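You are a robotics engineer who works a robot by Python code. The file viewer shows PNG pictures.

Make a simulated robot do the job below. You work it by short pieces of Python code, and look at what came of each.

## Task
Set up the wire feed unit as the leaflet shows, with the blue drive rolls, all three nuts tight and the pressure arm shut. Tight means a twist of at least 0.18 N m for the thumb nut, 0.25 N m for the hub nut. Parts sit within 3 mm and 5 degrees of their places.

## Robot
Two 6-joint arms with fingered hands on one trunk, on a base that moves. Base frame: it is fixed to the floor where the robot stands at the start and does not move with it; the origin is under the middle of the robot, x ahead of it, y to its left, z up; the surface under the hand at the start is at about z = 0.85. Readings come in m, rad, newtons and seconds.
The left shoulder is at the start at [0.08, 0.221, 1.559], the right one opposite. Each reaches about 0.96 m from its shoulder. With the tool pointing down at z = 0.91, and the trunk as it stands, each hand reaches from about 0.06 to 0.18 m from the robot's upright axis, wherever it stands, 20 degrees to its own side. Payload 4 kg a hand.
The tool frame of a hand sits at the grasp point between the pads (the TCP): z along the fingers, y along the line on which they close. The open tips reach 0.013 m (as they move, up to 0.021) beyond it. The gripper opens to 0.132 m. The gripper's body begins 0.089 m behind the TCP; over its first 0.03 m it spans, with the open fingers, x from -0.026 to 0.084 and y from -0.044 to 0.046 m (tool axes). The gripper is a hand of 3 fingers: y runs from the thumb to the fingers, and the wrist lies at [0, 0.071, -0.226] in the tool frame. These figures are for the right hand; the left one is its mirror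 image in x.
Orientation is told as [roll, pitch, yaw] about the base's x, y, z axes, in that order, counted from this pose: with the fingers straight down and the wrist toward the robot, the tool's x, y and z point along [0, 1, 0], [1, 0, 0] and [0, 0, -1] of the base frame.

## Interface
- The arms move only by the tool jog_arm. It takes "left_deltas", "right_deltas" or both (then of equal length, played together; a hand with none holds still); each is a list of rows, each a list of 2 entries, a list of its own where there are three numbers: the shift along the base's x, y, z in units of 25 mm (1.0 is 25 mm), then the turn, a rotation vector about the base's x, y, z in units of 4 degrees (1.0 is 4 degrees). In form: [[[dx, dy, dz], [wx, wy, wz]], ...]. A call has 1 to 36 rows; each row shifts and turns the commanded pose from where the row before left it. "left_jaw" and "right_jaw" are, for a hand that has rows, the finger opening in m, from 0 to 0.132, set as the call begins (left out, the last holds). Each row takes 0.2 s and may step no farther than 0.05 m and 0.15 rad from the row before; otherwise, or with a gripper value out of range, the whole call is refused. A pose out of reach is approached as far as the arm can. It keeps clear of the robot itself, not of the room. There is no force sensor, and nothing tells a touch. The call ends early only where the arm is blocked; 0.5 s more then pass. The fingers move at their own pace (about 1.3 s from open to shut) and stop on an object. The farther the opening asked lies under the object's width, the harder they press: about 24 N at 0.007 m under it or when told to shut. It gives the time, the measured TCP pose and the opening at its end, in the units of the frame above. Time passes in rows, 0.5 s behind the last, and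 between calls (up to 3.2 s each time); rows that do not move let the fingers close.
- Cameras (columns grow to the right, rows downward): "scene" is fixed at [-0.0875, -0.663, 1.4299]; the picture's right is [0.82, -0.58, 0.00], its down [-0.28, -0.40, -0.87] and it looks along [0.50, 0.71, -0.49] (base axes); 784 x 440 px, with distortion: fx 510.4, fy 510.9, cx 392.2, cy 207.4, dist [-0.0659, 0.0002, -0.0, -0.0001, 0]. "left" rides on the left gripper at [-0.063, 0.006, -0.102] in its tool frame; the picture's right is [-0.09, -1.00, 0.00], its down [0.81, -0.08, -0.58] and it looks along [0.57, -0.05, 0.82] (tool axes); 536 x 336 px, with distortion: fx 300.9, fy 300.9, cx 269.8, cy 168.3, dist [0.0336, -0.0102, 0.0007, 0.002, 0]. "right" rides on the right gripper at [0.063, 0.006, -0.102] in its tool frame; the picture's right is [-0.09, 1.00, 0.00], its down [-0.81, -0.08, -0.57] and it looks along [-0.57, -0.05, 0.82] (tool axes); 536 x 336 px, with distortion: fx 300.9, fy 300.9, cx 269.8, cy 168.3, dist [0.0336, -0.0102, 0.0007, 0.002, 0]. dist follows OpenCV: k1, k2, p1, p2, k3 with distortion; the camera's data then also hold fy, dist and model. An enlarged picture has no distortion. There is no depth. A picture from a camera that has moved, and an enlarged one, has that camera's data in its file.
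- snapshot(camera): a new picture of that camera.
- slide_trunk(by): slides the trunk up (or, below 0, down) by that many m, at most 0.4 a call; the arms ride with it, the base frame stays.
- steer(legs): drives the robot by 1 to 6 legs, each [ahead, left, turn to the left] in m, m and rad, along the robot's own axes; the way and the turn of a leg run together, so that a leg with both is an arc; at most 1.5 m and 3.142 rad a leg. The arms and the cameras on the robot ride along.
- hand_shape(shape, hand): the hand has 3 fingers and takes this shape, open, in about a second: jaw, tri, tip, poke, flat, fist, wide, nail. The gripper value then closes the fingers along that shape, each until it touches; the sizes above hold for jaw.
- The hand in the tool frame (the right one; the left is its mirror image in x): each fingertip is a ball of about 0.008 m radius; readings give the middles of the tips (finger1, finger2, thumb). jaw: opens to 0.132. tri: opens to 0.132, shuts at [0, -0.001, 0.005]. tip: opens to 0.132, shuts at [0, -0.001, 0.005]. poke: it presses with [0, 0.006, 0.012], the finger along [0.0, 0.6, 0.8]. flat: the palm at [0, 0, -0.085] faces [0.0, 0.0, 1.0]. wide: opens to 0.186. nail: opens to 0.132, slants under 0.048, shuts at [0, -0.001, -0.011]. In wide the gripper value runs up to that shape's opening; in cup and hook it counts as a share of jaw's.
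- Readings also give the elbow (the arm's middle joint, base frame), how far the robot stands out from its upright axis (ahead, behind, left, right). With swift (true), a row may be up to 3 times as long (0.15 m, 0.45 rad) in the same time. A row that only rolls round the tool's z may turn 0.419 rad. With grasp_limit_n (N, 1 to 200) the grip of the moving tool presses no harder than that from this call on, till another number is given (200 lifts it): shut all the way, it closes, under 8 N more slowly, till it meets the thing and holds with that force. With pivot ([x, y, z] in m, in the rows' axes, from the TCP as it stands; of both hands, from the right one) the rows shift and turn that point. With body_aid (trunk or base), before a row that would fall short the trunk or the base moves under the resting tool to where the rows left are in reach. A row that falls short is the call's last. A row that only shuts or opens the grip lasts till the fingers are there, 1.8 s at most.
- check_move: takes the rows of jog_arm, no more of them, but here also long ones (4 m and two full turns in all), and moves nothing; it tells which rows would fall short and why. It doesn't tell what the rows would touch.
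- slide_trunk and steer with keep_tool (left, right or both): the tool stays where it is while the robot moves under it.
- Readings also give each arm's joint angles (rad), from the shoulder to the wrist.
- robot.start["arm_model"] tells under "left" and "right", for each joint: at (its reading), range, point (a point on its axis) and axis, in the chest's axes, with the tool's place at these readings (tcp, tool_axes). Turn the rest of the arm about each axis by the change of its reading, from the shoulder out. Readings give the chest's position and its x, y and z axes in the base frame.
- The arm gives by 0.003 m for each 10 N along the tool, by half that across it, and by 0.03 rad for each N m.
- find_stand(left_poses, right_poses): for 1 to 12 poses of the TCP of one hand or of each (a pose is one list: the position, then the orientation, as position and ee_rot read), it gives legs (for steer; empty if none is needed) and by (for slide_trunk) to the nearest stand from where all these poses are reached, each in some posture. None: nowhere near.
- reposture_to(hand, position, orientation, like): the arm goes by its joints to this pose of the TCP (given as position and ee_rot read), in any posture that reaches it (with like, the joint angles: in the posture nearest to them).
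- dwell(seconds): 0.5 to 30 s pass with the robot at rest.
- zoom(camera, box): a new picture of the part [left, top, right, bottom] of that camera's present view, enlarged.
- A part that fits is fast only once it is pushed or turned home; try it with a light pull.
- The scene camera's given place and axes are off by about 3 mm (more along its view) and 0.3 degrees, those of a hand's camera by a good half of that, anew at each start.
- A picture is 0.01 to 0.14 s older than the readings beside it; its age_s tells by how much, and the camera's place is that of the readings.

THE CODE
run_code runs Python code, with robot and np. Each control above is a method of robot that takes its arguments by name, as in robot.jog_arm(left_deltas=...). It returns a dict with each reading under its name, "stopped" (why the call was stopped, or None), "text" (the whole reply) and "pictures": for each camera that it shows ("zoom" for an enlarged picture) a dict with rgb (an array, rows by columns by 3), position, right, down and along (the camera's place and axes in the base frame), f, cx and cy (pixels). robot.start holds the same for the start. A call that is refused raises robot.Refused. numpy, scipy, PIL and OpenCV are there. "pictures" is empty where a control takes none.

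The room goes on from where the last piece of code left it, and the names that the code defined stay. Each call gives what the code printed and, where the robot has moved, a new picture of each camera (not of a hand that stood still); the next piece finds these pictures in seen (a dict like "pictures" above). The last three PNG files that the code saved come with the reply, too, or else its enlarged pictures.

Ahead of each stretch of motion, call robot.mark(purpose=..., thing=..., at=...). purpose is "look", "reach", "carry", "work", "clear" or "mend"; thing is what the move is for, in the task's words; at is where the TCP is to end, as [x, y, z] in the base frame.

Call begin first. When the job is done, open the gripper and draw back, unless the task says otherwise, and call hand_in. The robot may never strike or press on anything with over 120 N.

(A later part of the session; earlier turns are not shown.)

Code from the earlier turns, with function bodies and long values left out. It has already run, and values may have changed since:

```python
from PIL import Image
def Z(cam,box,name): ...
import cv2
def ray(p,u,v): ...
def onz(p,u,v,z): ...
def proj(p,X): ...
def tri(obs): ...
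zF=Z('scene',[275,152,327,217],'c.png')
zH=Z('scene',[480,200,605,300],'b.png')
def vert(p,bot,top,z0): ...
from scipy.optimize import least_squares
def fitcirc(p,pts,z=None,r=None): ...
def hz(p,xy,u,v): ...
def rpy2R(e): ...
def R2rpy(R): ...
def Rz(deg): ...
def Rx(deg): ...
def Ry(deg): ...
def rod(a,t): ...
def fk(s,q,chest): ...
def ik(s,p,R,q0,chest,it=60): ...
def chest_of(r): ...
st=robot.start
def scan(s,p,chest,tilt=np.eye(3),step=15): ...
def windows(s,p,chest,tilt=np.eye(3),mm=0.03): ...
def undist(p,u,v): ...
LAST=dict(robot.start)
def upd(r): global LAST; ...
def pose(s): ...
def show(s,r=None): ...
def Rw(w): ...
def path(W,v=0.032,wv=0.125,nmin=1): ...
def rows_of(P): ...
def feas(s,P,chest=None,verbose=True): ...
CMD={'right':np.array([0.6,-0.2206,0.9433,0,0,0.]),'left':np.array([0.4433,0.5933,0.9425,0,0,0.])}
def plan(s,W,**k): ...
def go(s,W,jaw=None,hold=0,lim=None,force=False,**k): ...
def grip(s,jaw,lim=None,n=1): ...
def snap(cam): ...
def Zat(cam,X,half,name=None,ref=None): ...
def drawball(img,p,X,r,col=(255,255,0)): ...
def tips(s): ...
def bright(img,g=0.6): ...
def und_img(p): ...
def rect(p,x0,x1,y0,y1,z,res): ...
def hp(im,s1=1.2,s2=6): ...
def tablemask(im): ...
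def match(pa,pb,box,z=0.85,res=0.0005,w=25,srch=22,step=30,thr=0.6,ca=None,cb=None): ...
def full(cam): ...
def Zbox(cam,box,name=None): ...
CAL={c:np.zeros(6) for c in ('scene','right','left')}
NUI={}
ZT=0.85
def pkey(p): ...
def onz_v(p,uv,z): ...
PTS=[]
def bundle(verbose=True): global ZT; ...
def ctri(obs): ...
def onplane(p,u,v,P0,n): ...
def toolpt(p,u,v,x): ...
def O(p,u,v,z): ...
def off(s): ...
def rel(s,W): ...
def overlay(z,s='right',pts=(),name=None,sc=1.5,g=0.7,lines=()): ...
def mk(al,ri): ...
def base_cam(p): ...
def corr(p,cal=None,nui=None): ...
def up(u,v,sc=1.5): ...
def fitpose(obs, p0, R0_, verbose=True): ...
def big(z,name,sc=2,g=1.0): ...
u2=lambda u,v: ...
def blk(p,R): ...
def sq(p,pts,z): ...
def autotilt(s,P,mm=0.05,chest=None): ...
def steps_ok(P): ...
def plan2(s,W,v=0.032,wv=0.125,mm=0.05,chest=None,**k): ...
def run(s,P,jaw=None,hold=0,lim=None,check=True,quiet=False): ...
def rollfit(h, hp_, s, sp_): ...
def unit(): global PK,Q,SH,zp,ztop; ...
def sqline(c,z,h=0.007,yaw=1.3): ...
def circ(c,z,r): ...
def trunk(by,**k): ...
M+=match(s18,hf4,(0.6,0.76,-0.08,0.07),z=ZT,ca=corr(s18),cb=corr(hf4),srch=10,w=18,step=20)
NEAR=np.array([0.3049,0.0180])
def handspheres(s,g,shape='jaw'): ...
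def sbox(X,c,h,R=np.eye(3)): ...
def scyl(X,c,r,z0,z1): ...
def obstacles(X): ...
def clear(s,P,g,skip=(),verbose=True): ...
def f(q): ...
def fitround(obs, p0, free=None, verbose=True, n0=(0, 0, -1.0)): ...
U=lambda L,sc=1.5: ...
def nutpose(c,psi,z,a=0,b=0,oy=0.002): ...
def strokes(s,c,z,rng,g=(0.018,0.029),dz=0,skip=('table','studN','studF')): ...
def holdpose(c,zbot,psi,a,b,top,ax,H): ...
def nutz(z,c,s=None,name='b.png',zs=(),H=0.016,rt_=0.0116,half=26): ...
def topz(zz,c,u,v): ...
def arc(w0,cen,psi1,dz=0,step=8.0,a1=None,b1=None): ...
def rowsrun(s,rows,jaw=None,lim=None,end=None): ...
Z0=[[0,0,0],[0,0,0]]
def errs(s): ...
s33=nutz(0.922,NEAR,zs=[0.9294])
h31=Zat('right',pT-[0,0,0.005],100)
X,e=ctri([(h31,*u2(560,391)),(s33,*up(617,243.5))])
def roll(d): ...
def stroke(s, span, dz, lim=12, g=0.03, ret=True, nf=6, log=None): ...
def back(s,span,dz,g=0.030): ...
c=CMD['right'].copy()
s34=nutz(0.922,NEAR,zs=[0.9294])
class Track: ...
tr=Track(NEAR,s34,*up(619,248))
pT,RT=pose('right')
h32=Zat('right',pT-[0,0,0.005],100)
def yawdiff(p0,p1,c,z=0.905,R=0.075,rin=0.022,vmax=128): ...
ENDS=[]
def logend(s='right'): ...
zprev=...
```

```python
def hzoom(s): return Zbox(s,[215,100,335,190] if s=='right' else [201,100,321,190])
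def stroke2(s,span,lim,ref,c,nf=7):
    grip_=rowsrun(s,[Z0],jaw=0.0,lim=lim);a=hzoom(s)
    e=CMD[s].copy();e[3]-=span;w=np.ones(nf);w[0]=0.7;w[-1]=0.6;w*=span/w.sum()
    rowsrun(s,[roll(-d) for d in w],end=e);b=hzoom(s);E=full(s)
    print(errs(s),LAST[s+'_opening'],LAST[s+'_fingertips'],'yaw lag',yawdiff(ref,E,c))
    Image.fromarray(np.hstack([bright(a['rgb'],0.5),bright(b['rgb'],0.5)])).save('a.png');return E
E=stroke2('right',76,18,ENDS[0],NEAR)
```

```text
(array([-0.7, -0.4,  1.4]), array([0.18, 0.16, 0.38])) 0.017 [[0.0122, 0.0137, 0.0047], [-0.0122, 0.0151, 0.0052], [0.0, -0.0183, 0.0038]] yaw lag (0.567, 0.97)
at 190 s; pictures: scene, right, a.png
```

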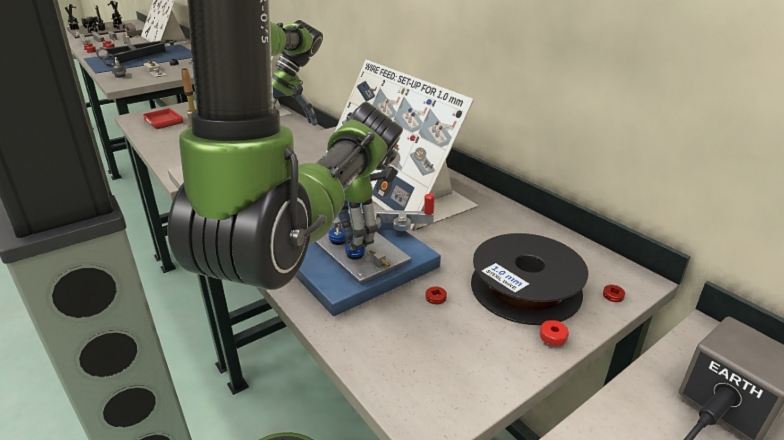

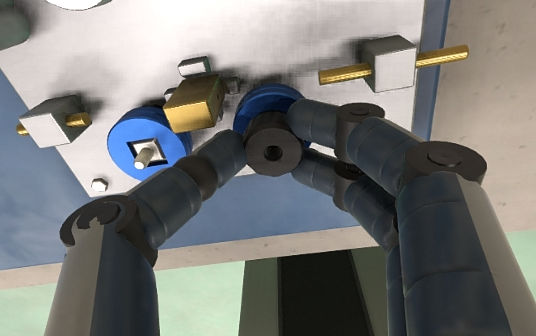

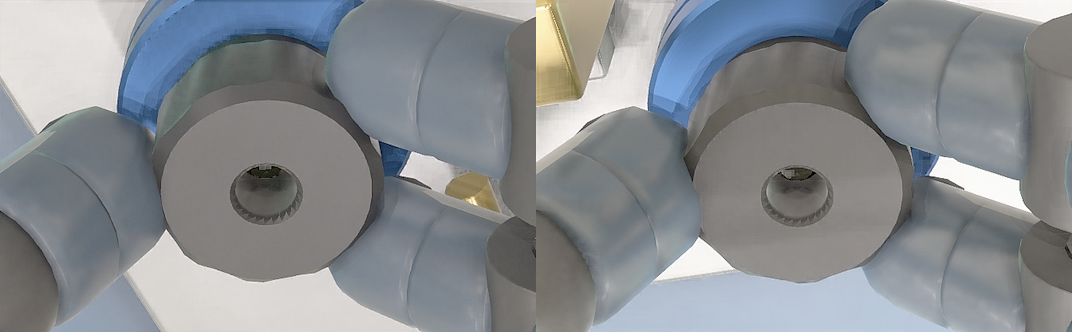

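```python
rowsrun('right',[Z0],jaw=0.029);E2=full('right')
print('spring back',yawdiff(E2,E,NEAR),'unloaded vs ref',yawdiff(ENDS[0],E2,NEAR),errs('right'))
```

```text
spring back (0.525, 0.94) unloaded vs ref (0.028, 0.97) (array([-0.7,  0.3,  1.8]), array([ 0.18,  0.05, -0.02]))
at 191 s; pictures: scene, right
```

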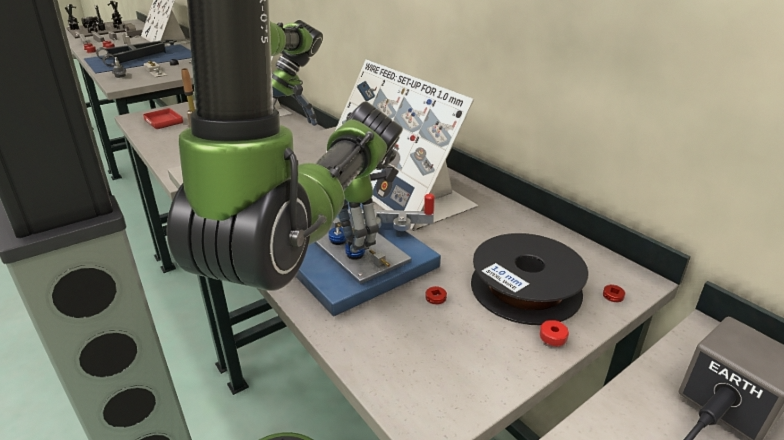

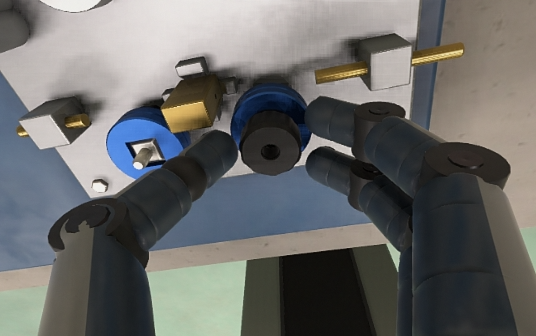

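```python
def resample(P,n):
    t=np.linspace(0,len(P)-1,n+1);return np.array([np.interp(t,np.arange(len(P)),P[:,k]) for k in range(6)]).T
def run2(PR,PL,jr=None,jl=None,stretch=True):
    n=max(len(PR),len(PL))-1
    if stretch: PR=resample(PR,n);PL=resample(PL,n)
    rr=rows_of(PR);rl=rows_of(PL);rr+=[Z0]*(n-len(rr));rl+=[Z0]*(n-len(rl))
    c=robot.check_move(right_deltas=rr,left_deltas=rl)['text']
    if 'fall short' in c: print(c);raise Exception('not in reach')
    kw={}
    if jr is not None: kw['right_jaw']=jr
    if jl is not None: kw['left_jaw']=jl
    r=upd(robot.jog_arm(right_deltas=rr,left_deltas=rl,**kw))
    if r['stopped']: print(r['text']);raise Exception('stopped')
    CMD['right']=PR[-1].copy();CMD['left']=PL[-1].copy()
    for s in CMD: show(s);print(errs(s))
    return r
lf0=und_img(dict(st['pictures']['left']));lf0['cam']='left';lf0['tool']={'left':(np.array(st['left_position']),rpy2R(st['left_ee_rot']))}
zH['cam']='scene'
sp=fitcirc(corr(zH),[(146,240),(200,335),(300,385),(420,401),(530,386),(595,340),(609,295)],z=ZT)[0];print('spool',sp)
N2=(O(zF,341,61,ZT+0.016));print('nut2',N2)
robot.mark(purpose='clear',thing='first thumb nut',at=[0.305,0.018,0.95])
c=CMD['right'].copy()
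r=run('right',plan('right',[[c[0],c[1],0.946,-92,0,0]],v=0.012),quiet=True)
robot.mark(purpose='reach',thing='second thumb nut',at=[N2[0],N2[1],0.866])
PR=plan2('right',[[0.35,-0.04,0.965,-90],[0.50,-0.105,0.96,-90],[sp[0],sp[1]+0.061,0.935,-90]],mm=0.02)
PL=plan2('left',[[0.435,0.57,0.935,-45],[0.423,0.535,0.915,-95],[N2[0]+0.001,N2[1]+0.002,0.895,-112]],mm=0.02)
feas('right',PR);feas('left',PL);clear('right',PR,0.092);clear('left',PL[:3],0.13);clear('left',PL,0.04)
r=run2(PR,PL,jr=0.092,jl=0.038)
l1=Zat('left',N2,110);overlay(l1,s='left',name='a.png',pts=[N2],sc=1.5)
s35=Zat('scene',N2+[0,0,0.015],40);_=overlay(s35,s='left',name='b.png',pts=[N2])
lf1=full('left')
```

```text
spool [ 0.619  -0.1553  0.1002]
nut2 [0.419  0.5251 0.865 ]
n 13 margins [0.66, 0.64, 0.62, 0.58, 0.52, 0.48, 0.44, 0.43, 0.43, 0.45, 0.48, 0.53, 0.58, 0.61] q_end [-0.1   0.49  0.    0.94  0.71 -1.4   1.56]
n 18 margins [0.1, 0.11, 0.14, 0.18, 0.22, 0.27, 0.32, 0.38, 0.44, 0.5, 0.57, 0.64, 0.71, 0.78, 0.85, 0.82, 0.7, 0.61, 0.56] q_end [ 0.65  0.06  0.    1.43 -0.43 -0.91 -2.44]
 clear: [('studF', 12.1, 0, 'thnail'), ('spool', 15.5, 13, 'f+nail'), ('block', 15.8, 1, 'thnail'), ('out', 21.0, 0, 'f+nail'), ('rollF', 21.5, 0, 'thnail')]
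 clear: [('leaflet', 66.1, 2, 'f+'), ('table', 77.1, 2, 'f+nail'), ('slab', 205.1, 2, 'f+'), ('wall', 225.7, 0, 'wrist'), ('upstand', 237.6, 1, 'f-mid')]
 clear: [('table', 30.5, 18, 'f+nail'), ('leaflet', 60.8, 10, 'f-mid'), ('slab', 103.8, 18, 'f-mid'), ('hub', 196.4, 18, 'f-prox'), ('wall', 225.7, 0, 'wrist')]
right t 195.9 pos [ 0.6174 -0.096   0.936 ] rpy [ -0.06  -0.06 -90.01] open 0.0938 q [-0.1   0.47  0.    0.99  0.7  -1.42  1.57] chest [0.004, 0.0024, 1.5585] stopped None
(array([-1.6, -1.7,  1. ]), array([-0.06,  0.06, -0.01]))
left t 195.9 pos [0.4197 0.5266 0.8939] rpy [  -0.29   -0.11 -111.96] open 0.0371 q [ 0.66  0.04  0.    1.45 -0.43 -0.92 -2.45] chest [0.004, 0.0024, 1.5585] stopped None
(array([-0.3, -0.5, -1.1]), array([0.  , 0.31, 0.04]))
at 196 s; pictures: scene, right, left, a.png, b.png
```

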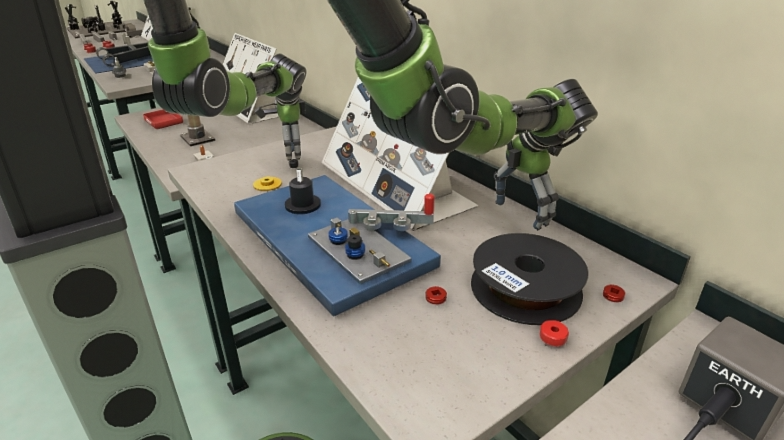

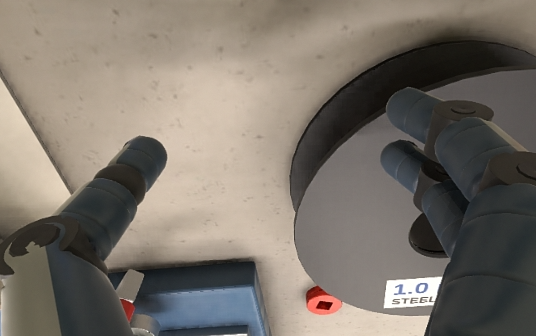

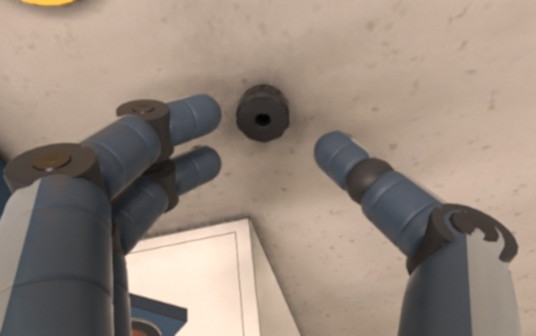

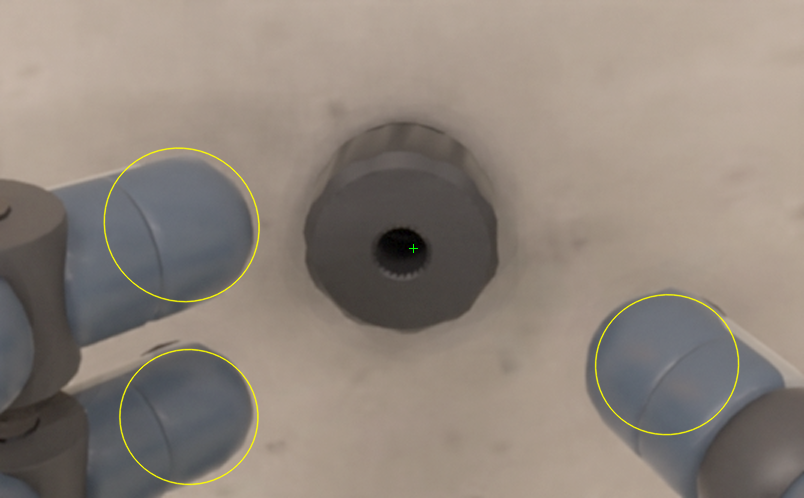

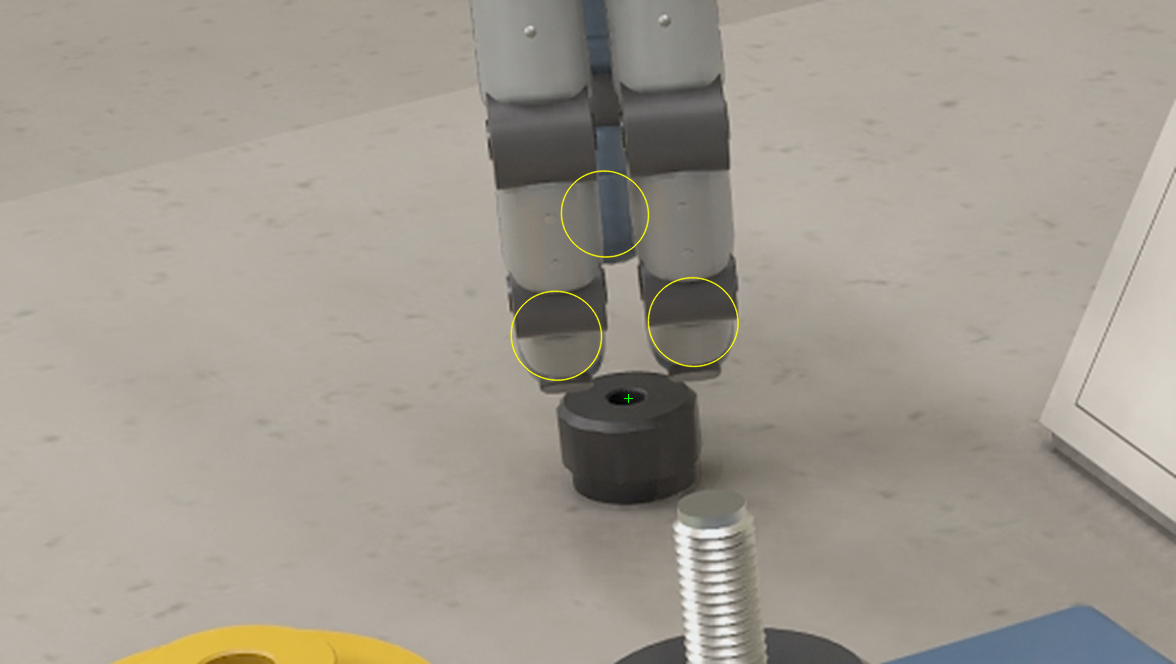

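```python
SL=[Zbox('scene',b) for b in ([225,130,345,200],[270,135,340,185])]
zF['cam']='scene'
for s_ in SL+[zF]:
    for h_ in (lf0,lf1):
        m=match(s_,h_,(0.3,0.56,0.42,0.69),z=ZT,ca=corr(s_),cb=corr(h_),srch=14,w=22,step=36);M+=m
        if m: print(len(m),np.median([x[5] for x in m],0)*1000,np.std([x[5] for x in m],0)*1000)
hf5=full('right');sR=Zbox('scene',[430,190,560,290])
m=match(sR,hf5,(0.45,0.72,-0.12,0.07),z=ZT,ca=corr(sR),cb=corr(hf5),srch=10,step=36);M+=m;print(len(m))
PTS.append([(l1,*up(402,253)),(s35,*up(625,397))])
bundle();N2,e=ctri(PTS[-1]);print(N2,e);pT,RT=pose('left');print(RT.T@(N2-pT))
_=overlay(l1,s='left',name='a.png',pts=[N2],sc=1.5)
```

```text
40 [0.2424 1.2267 0.    ] [0.9692 0.4704 0.    ]
7 [ 0.6563 -1.0265  0.    ] [0.5182 0.3757 0.    ]
22 [0.7134 1.2756 0.    ] [0.8357 0.3753 0.    ]
6 [ 0.6248 -0.9325  0.    ] [0.4417 0.3862 0.    ]
27 [0.055  1.2054 0.    ] [0.5362 0.4161 0.    ]
8 [ 0.268  -0.8959  0.    ] [0.5079 0.5778 0.    ]
25
scene [-1.3  0.4 -1.2 -0.1 -2.6  1.9] +- [0.6 1.  0.8 0.4 0.6 0.4]
right [-0.7 -0.6 -2.3  0.7 -2.3  1.7] +- [0.3 0.6 0.8 1.  1.1 0.8]
left [ 1.3 -0.4  1.3  0.5 -1.1 -0.7] +- [0.5 0.7 0.9 1.7 1.5 1.3]
table 0.8498 +- 0.001 rms 0.39 nuis max 1.5
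[0.4184 0.5249 0.8665] [0.25, 0.25]
[-0.0004  0.002   0.0274]
at 196 s; pictures: a.png
```

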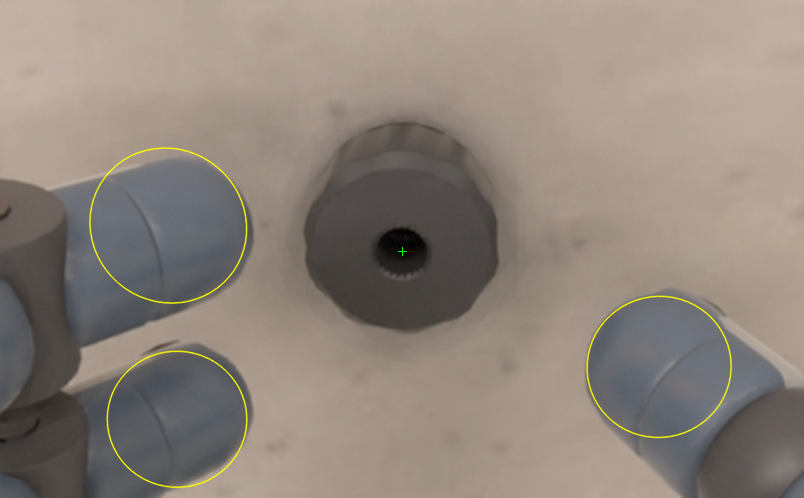

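```python
c=CMD['left'].copy();c[2]-=0.0268;c[0]-=0.0004
r=run('left',plan('left',[c],v=0.011))
r=grip('left',0.0,lim=7)
robot.mark(purpose='carry',thing='second thumb nut',at=[0.304,0.078,0.93])
c[2]+=0.016
r=run('left',plan('left',[c],v=0.007));print(LAST['left_fingertips'])
pT,RT=pose('left')
l2=Zat('left',pT-[0,0,0.006],80);overlay(l2,s='left',name='a.png',sc=2,g=0.55)
s36=Zat('scene',pT-[0,0,0.006],24);_=overlay(s36,s='left',name='b.png',sc=1.5,g=0.55)
unit()
```

```text
left t 198.0 pos [0.4161 0.5266 0.8687] rpy [  -0.29   -0.11 -111.96] open 0.0371 q [ 0.66  0.06  0.    1.36 -0.45 -0.84 -2.4 ] chest [0.0039, 0.0024, 1.5585] stopped None
 err mm [-3.5 -0.5  0.5] deg [0.   0.31 0.04]
left t 199.4 pos [0.4157 0.5269 0.8688] rpy [  -0.29   -0.11 -111.96] open 0.0173 q [ 0.66  0.06  0.    1.36 -0.45 -0.84 -2.41] chest [0.0039, 0.0024, 1.5586] stopped None
 tips [[-0.0117, 0.0168, 0.0055], [0.0112, 0.0174, 0.0057], [0.0002, -0.0179, 0.0036]]
left t 200.8 pos [0.4163 0.5262 0.8839] rpy [  -0.17   -0.11 -111.96] open 0.0187 q [ 0.66  0.04  0.    1.42 -0.44 -0.89 -2.44] chest [0.0039, 0.0023, 1.5585] stopped None
 err mm [-3.3 -0.9 -0.3] deg [-0.04  0.2   0.04]
[[-0.0119, 0.0161, 0.0046], [0.0121, 0.0169, 0.005], [0.0002, -0.0179, 0.0036]]
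posts [0.3212 0.1169 0.9103] [ 0.3248 -0.0332  0.9101] yaw 1.369854878782896 plate 0.8897318755991058
gears [0.3048 0.018  0.0157] [0.3036 0.0783 0.0156]
stud tops [0.3047 0.0181 0.9196] [0.3036 0.0783 0.9194]
square near [array([0.2981, 0.0254, 0.8977]), array([0.298 , 0.0108, 0.8977]), array([0.312 , 0.0116, 0.8977])]
square far [array([0.2964, 0.0849, 0.8977]), array([0.2967, 0.0709, 0.8977]), array([0.3105, 0.0714, 0.8977])]
at 201 s; pictures: scene, left, a.png, b.png
```

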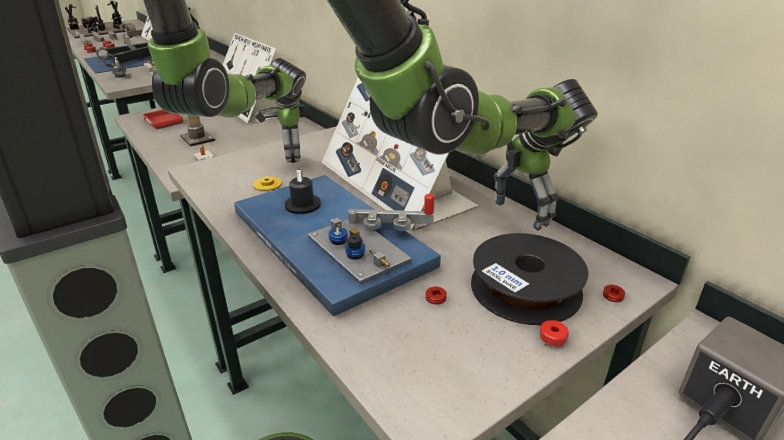

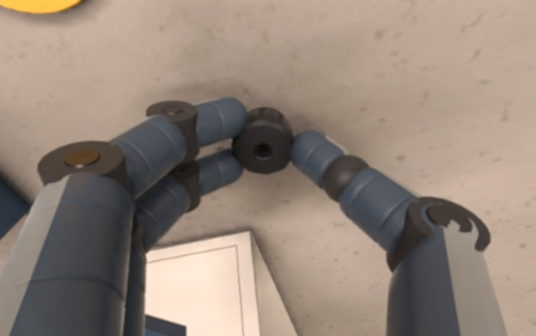

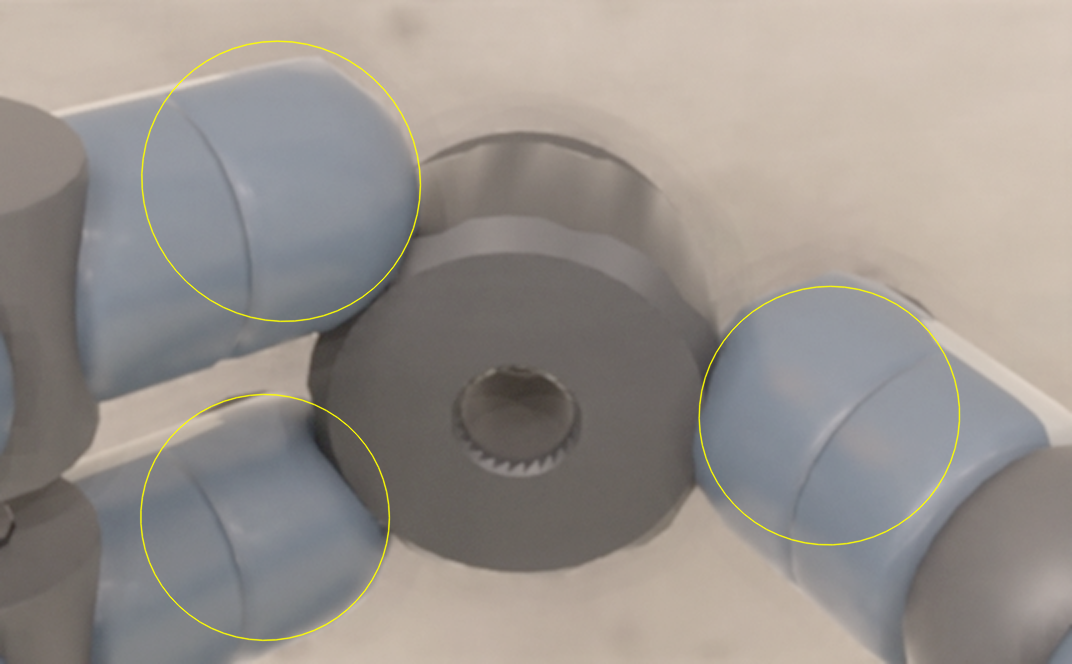

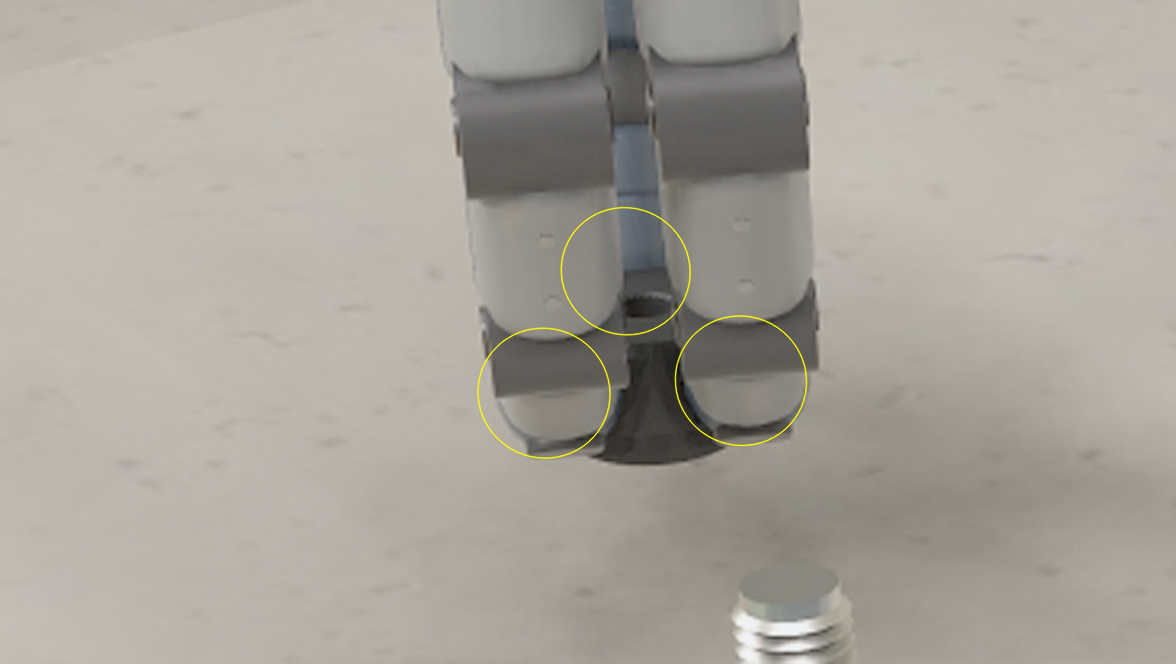

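```python
obs=[(l2,U([(329,400),(365,320),(440,267),(520,252),(610,272),(680,340),(700,400),(660,520),(530,572),(420,545)],2),0.0116,0),(l2,U([(452,418),(517,364),(581,420),(518,477)],2),0.0037,0),(l2,U([(440,152),(520,131),(610,155)],2),0.0117,0.016)]
tp,n=fitround(obs,pT);nt,nn=RT.T@(tp-pT),RT.T@n;print('in tool',nt,np.degrees(nn[:2]))
FAR=np.array([0.3036,0.0783]);NEAR=np.array([0.3048,0.0181])
hb=fitcirc(corr(zF),[(280,372),(320,410),(390,422),(470,411),(520,380)],z=0.8817)[0];print('hub',hb,hz(corr(zF),hb,380,112),hz(corr(zF),hb,389,195))
```

```text
top [0.4173 0.5244 0.8815] axis deg [-1.   1.1] +- [0.3 0.5] rms 0.22 max 0.45
in tool [0.0016 0.0013 0.0024] [-1.1708 -0.7825]
hub [0.3187 0.2614 0.041 ] [0.3175 0.2619 0.9705] [0.3177 0.2619 0.9415]
at 201 s; pictures: none, as the robot has not moved
```

```python
HUB=np.array([0.3178,0.2618])
nt=np.array([0.0005,0.002,0.002]);nn=np.array([-0.017,-0.009,1.0])
wf=holdpose(FAR,0.923,-113,-0.5,1.0,nt,nn,0.016);print(wf)
o=np.array([0.0013,0.0003,0,0,0,0])
W=[np.array(w)+o for w in [[0.415,0.49,0.915,-112,0,0],[0.40,0.30,0.955,-115,-0.5,1],[0.345,0.135,0.955,-118,-0.5,1],[wf[0]+0.003,wf[1]+0.005,0.95,-114,-0.5,1],wf]]
P=plan2('left',W,v=0.03,mm=0.02);feas('left',P);print(P[:,4].round(1));clear('left',P,0.018)
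r=run('left',P);print(LAST['left_fingertips'])
pT,RT=pose('left')
l3=Zat('left',pT-[0,0,0.016],100);overlay(l3,s=None,name='a.png',sc=2,g=0.55,pts=[np.r_[FAR,0.9195]],lines=[circ(FAR,0.8986,0.018),circ(FAR,0.909,0.018)])
s37=Zat('scene',pT-[0,0,0.016],28);_=overlay(s37,s=None,name='b.png',sc=1.5,g=0.55,pts=[np.r_[FAR,0.9195]])
```

```text
[   0.3039    0.0804    0.941  -113.       -0.5       1.    ]
n 18 margins [0.58, 0.58, 0.6, 0.64, 0.68, 0.74, 0.74, 0.7, 0.67, 0.65, 0.61, 0.56, 0.5, 0.44, 0.38, 0.31, 0.21, 0.16, 0.16] q_end [-0.8  -0.27  0.    1.89 -0.66 -1.85 -1.28]
[ 0.   0.   0.  -0.  -0.1 -0.2 -0.3 -0.4 -0.5 -0.5 -0.5 -0.5 -0.5 -0.5
 -0.5 -0.5 -0.5 -0.5 -0.5]
 clear: [('block', 8.3, 18, 'f-nail'), ('studF', 15.0, 18, 'th'), ('rollF', 16.6, 18, 'f+nail'), ('in', 18.1, 18, 'thnail'), ('table', 19.7, 0, 'f+nail')]
left t 205.4 pos [0.3022 0.079  0.9439] rpy [   1.15   -0.63 -113.27] open 0.0182 q [-0.82 -0.28  0.    1.91 -0.66 -1.86 -1.27] chest [0.0038, -0.0001, 1.5577] stopped None
 err mm [-3.  -1.7  2.9] deg [-0.18 -0.08 -0.27]
[[-0.0119, 0.0161, 0.0046], [0.0121, 0.0169, 0.005], [0.0002, -0.0179, 0.0036]]
at 205 s; pictures: scene, left, a.png, b.png
```

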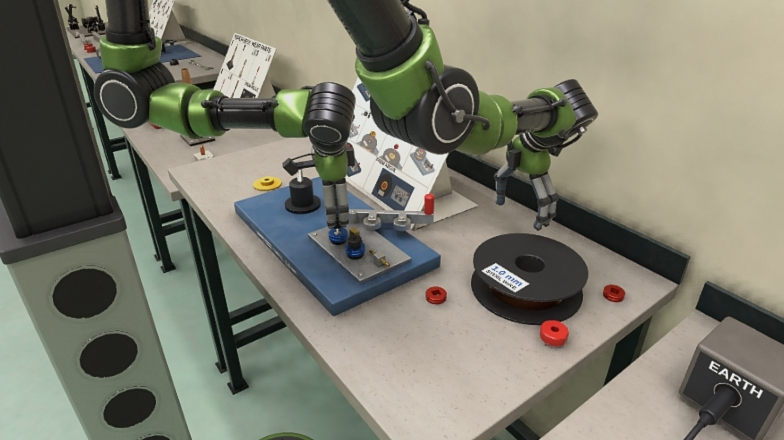

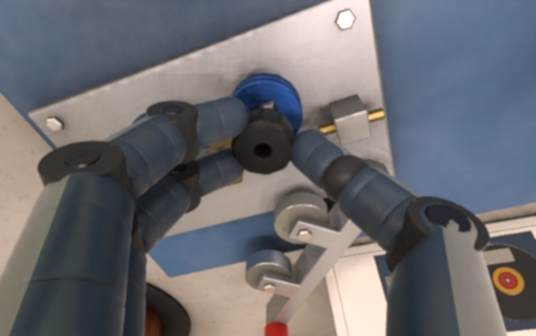

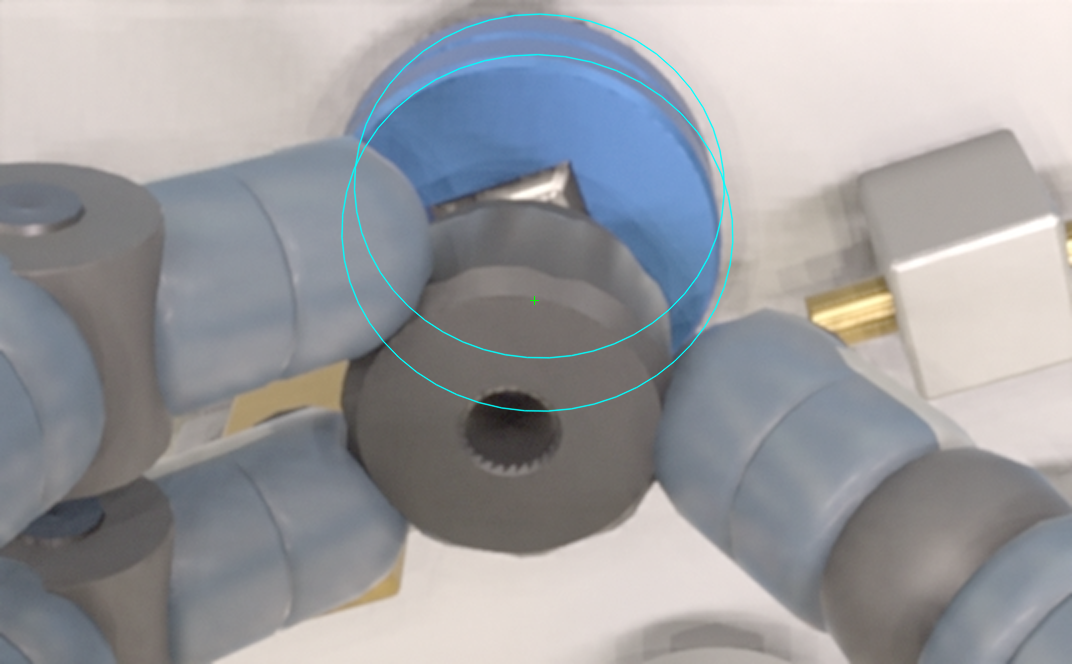

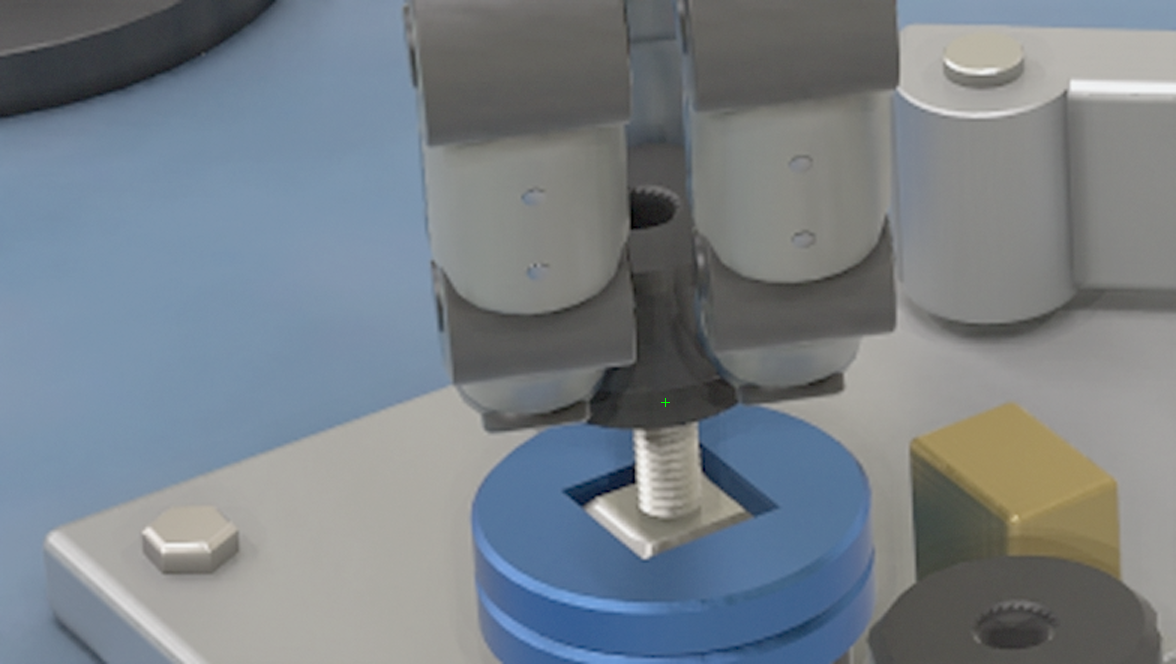

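```python
import inspect
lf2=full('left');lb1=Zbox('left',[300,0,390,56]);big(lb1,'a.png',1)
PTS[10].append((l3,*u2(891,270)));PTS[11].append((l3,*u2(1059,216)));PTS[9].append((l3,*u2(925,398)))
PTS.append([(l3,*u2(570,162)),(s37,*up(563,491))])
def bundle(verbose=True,st_=0.0009):
    global ZT
    G={}
    for m in M: G.setdefault((id(m[0]),id(m[2])),[m[0],m[2],[],[]]);g=G[(id(m[0]),id(m[2]))];g[2].append(m[1]);g[3].append(m[3])
    G=[(a,b,np.array(u),np.array(v)) for a,b,u,v in G.values()]
    keys=sorted({pkey(p) for g in G for p in g[:2] if p['cam']!='scene'}|{pkey(o[0]) for P in PTS for o in P if o[0]['cam']!='scene'})
    cams=['scene','right','left']
    sig=np.r_[[0.003,0.003,0.005,0.005,0.005,0.005],[0.0016]*3+[0.003]*3,[0.0016]*3+[0.003]*3,0.001,([st_]*3+[0.002]*3)*len(keys)]
    def f(x):
        y=x*sig;cal={c:y[6*i:6*i+6] for i,c in enumerate(cams)};z=0.85+y[18];nu={k:y[19+6*i:25+6*i] for i,k in enumerate(keys)}
        cache={}
        def C(p):
            if id(p) not in cache: cache[id(p)]=corr(p,cal[p['cam']],nu.get(pkey(p),np.zeros(6)))
            return cache[id(p)]
        r=[x]
        for a,b,u,v in G:
            e=((onz_v(C(a),u,z)-onz_v(C(b),v,z))[:,:2]/0.0003).ravel();r.append(e/np.sqrt(1+(e/2)**2)**0.5)
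        for P in PTS:
            O_=[(C(p),u,v) for p,u,v in P];X,_=tri(O_)
            for p,u,v in O_:
                o,d=ray(p,u,v);e=(X-o)-d*((X-o)@d);r.append(e/0.0002)
        return np.concatenate(r)
    s=least_squares(f,np.zeros(len(sig)));y=s.x*sig
    for i,c in enumerate(cams):
        CAL[c]=y[6*i:6*i+6]
        if verbose: print(c,(CAL[c]*1000).round(1))
    ZT=0.85+y[18]
    for i,k in enumerate(keys): NUI[k]=y[19+6*i:25+6*i]
    if verbose: print('table',round(ZT,4),'rms',np.sqrt(np.mean(s.fun[len(sig):]**2)).round(2),'nuis max',np.abs(s.x[19:]).max().round(1))
g=lb1['rgb'].astype(float).mean(2);yy,xx=np.nonzero(g>g.max()*0.93);print(xx.mean(),yy.mean(),len(xx))
```

```text
230.70152296438422 69.3554083223408 33356
at 205 s; pictures: a.png
```

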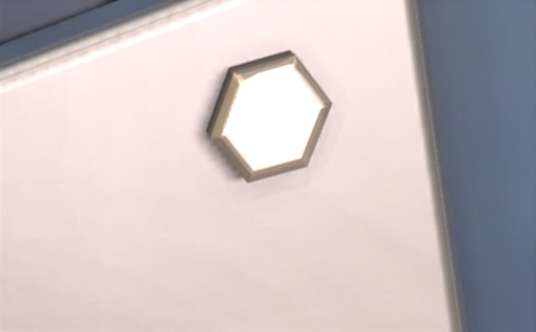

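```python
PTS.append([(lb1,273,117),(s37,*up(190,523))])
bundle();unit();print([ctri(P_)[1] for P_ in PTS[8:12]+PTS[-2:]])
obs=[(l3,U([(362,410),(392,348),(450,308),(520,296),(590,313),(645,365),(663,420),(630,505),(520,553),(420,530)],2),0.0116,0),(l3,U([(461,429),(513,385),(563,431),(513,476)],2),0.0037,0),(l3,U([(460,211),(520,200),(580,215)],2),0.0117,0.016),
     (s37,U([(681,205),(645,185),(645,230)]),0.0037,0),(s37,U([(660,143),(660,271)]),0.0116,0),(s37,U([(595,424),(650,428),(700,421),(735,405)]),0.0117,0.016)]
tp,n=fitround(obs,pT);print('bottom',tp+n*0.016)
print('roll by hand cam',fitcirc(corr(l3),U([(362,140),(430,82),(520,58),(610,70),(680,125),(718,210),(712,300)],2),z=0.909))
_=overlay(l3,s=None,name='a.png',sc=2,g=0.55,pts=[np.r_[FAR,0.9195]],lines=[circ(FAR,0.909,0.018),circ(tp,tp[2],0.0116)])
```

```text
scene [-1.1  0.  -1.1 -0.3 -2.6  2. ]
right [-0.7 -0.6 -2.3  0.2 -2.2  1.6]
left [ 1.1 -0.7  1.3 -0.1 -0.9 -0.3]
table 0.8499 rms 0.4 nuis max 0.9
posts [0.3212 0.1165 0.9107] [ 0.3248 -0.0334  0.9105] yaw 1.3808780374054737 plate 0.8901119594168816
gears [0.3048 0.0178 0.0157] [0.3036 0.078  0.0156]
stud tops [0.3047 0.0178 0.92  ] [0.3036 0.078  0.9198]
square near [array([0.2981, 0.0251, 0.8981]), array([0.298 , 0.0105, 0.8981]), array([0.3119, 0.0113, 0.8981])]
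square far [array([0.2964, 0.0846, 0.8981]), array([0.2966, 0.0706, 0.8981]), array([0.3105, 0.0711, 0.8981])]
[[0.13, 0.13], [0.04, 0.17, 0.17], [0.04, 0.23, 0.23], [0.08, 0.07, 0.06], [0.05, 0.05], [0.16, 0.16]]
top [0.302  0.0773 0.9414] axis deg [ 0.8 -0. ] +- [0.2 0.2] rms 0.26 max 0.55
bottom [0.3023 0.0773 0.9254]
roll by hand cam (array([0.3028, 0.0776, 0.0178]), np.float64(0.00032499204007122723))
at 205 s; pictures: a.png
```

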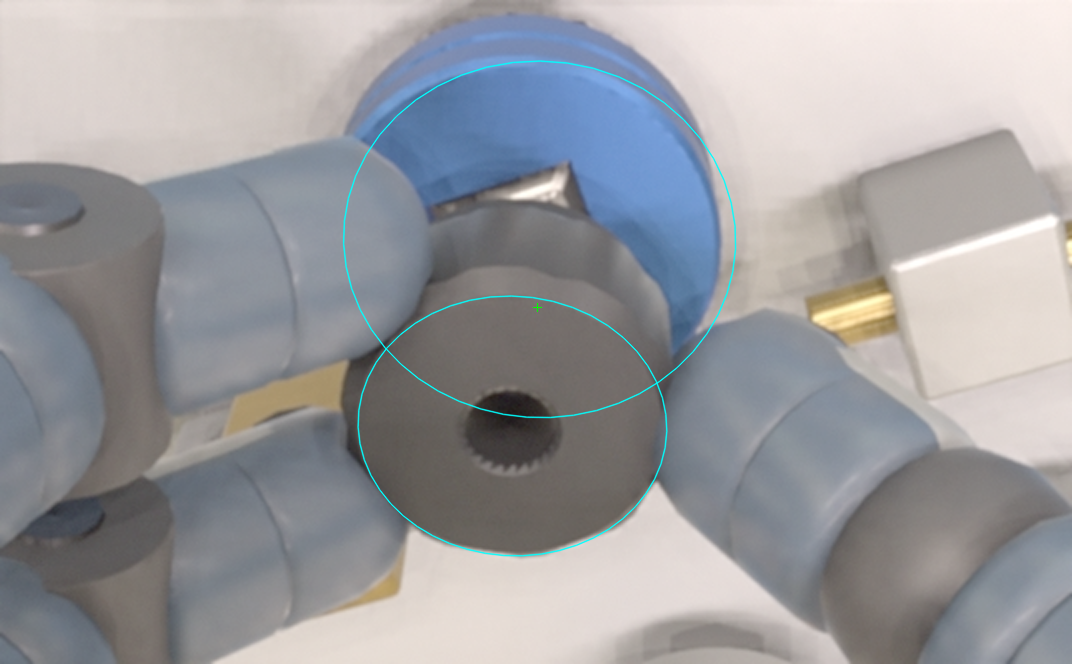

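```python
FAR=np.array([0.3036,0.078]);NEAR=np.array([0.3048,0.0178])
c=CMD['left'].copy();c[0]+=0.0011;c[1]+=0.0007;c1=c.copy();c1[2]-=0.002;c[2]-=0.0082
r=run('left',plan('left',[c1,c],v=0.0025));print(LAST['left_fingertips'])
s38=nutz(0.924,FAR,zs=[0.9332])
pT,RT=pose('left');l4=Zat('left',pT-[0,0,0.010],100);_=overlay(l4,s=None,name='a.png',sc=2,g=0.55)
```

```text
left t 206.9 pos [0.3047 0.0802 0.9337] rpy [   1.15   -0.63 -113.27] open 0.0185 q [-0.81 -0.27  0.    1.88 -0.66 -1.84 -1.26] chest [0.0038, -0.0001, 1.5577] stopped None
 err mm [-1.6 -1.2  0.9] deg [-0.18 -0.08 -0.27]
[[-0.0119, 0.0161, 0.0046], [0.0121, 0.0169, 0.005], [0.0002, -0.0179, 0.0036]]
at 207 s; pictures: scene, left, b.png, a.png
```

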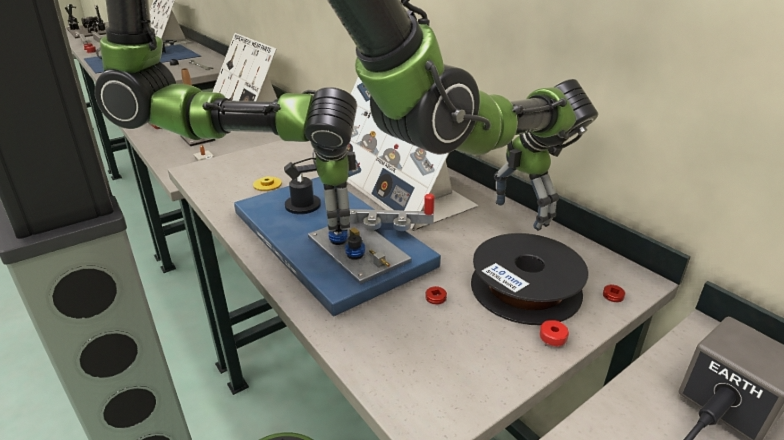

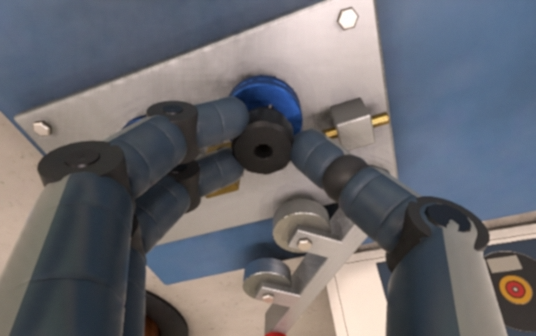

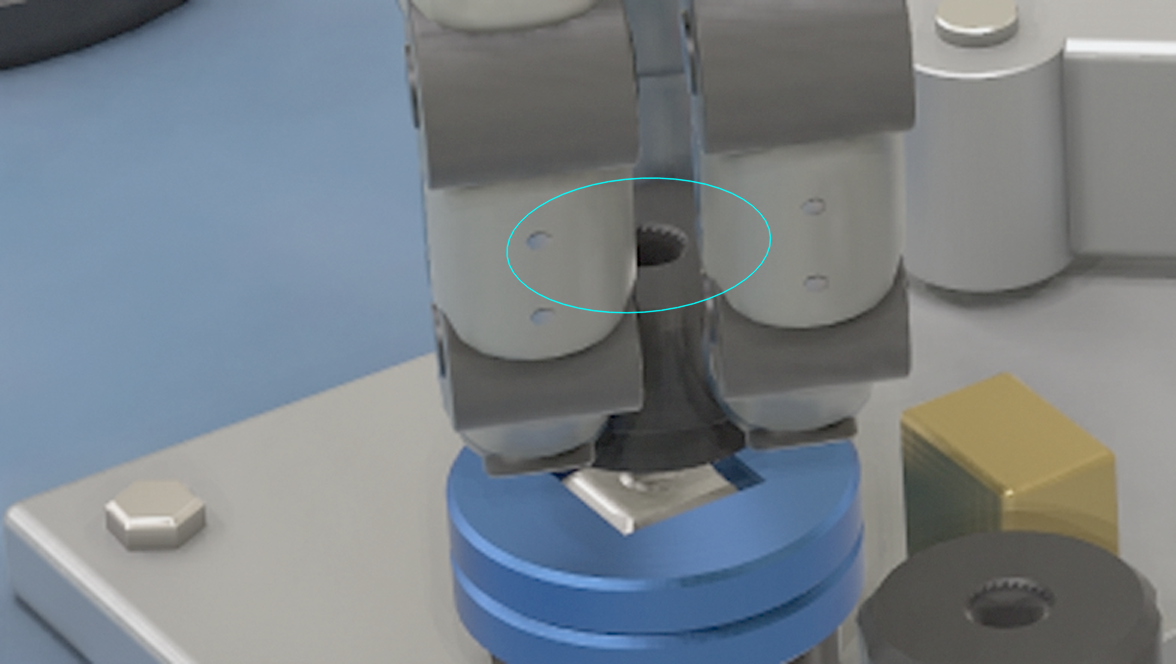

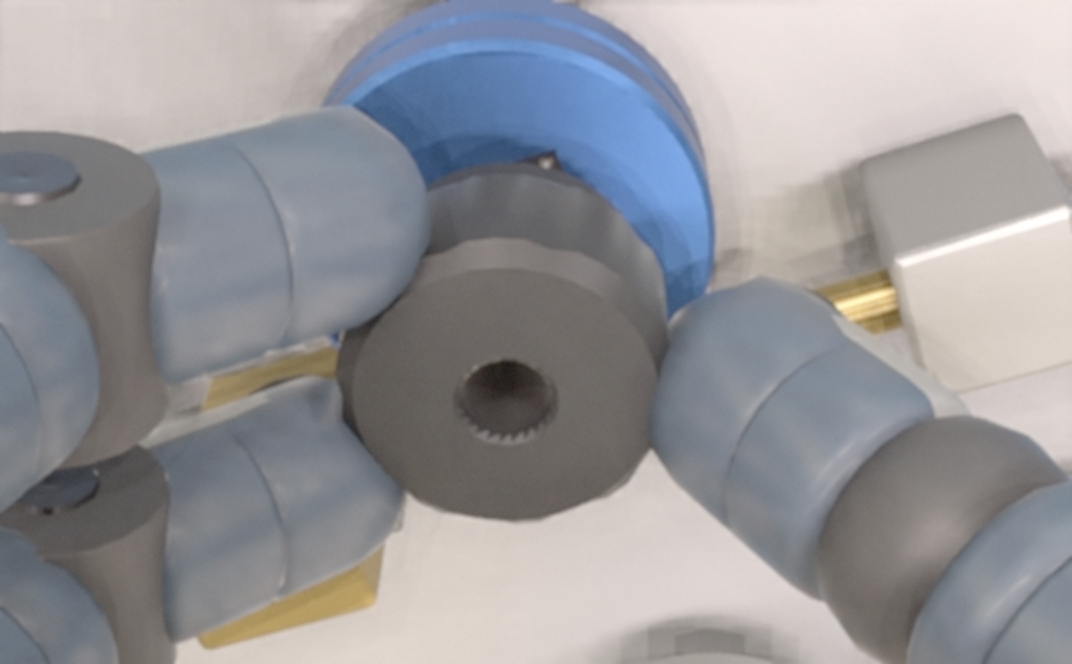

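```python
robot.mark(purpose='work',thing='second thumb nut',at=[0.304,0.078,0.93])
c=CMD['left'].copy();c[2]-=0.0042;c[0]-=0.0003
r=run('left',plan('left',[c],v=0.002))
s39=nutz(0.924,FAR,zs=[0.9305],name='c.png')
cen=c[:3]+Rw(c)@(nt+nn*0.004);print(cen)
P=arc(c,cen,-203);feas('left',P);clear('left',P+[-0.001,-0.001,0.001,0,0,0],0.018,skip=('studF',))
r=run('left',P,lim=10);print(LAST['left_fingertips'])
s40=nutz(0.924,FAR,zs=[0.9305])
pT,RT=pose('left');l5=Zat('left',pT-[0,0,0.005],100);_=overlay(l5,s=None,name='a.png',sc=2,g=0.55)
```

```text
left t 207.9 pos [0.3047 0.0802 0.9321] rpy [   1.26   -0.63 -113.27] open 0.0179 q [-0.81 -0.27  0.    1.87 -0.66 -1.83 -1.25] chest [0.0033, -0.0003, 1.5579] stopped None
 err mm [-1.3 -1.2  3.5] deg [-0.22 -0.19 -0.27]
[0.3057 0.0793 0.9226]
n 12 margins [0.19, 0.27, 0.35, 0.44, 0.53, 0.62, 0.61, 0.6, 0.58, 0.57, 0.53, 0.32, 0.1] q_end [-0.58 -0.48  0.    2.01 -0.13 -0.85 -2.9 ]
 clear: [('block', 1.0, 0, 'f-'), ('rollF', 5.5, 2, 'f+nail'), ('in', 9.1, 0, 'thnail'), ('tube', 9.7, 1, 'thnail'), ('rollN', 19.0, 1, 'f-nail')]
left t 210.8 pos [0.3072 0.078  0.9305] rpy [  1.2   -0.63 157.05] open 0.0193 q [-0.6  -0.49  0.    2.02 -0.15 -0.86 -2.87] chest [0.0023, 0.0002, 1.5584] stopped None
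 err mm [-0.6 -1.   1.9] deg [-0.14  0.2   0.05]
[[-0.0119, 0.0161, 0.0046], [0.0121, 0.0169, 0.005], [0.0001, -0.0171, 0.0034]]
at 211 s; pictures: scene, left, c.png, b.png, a.png
```

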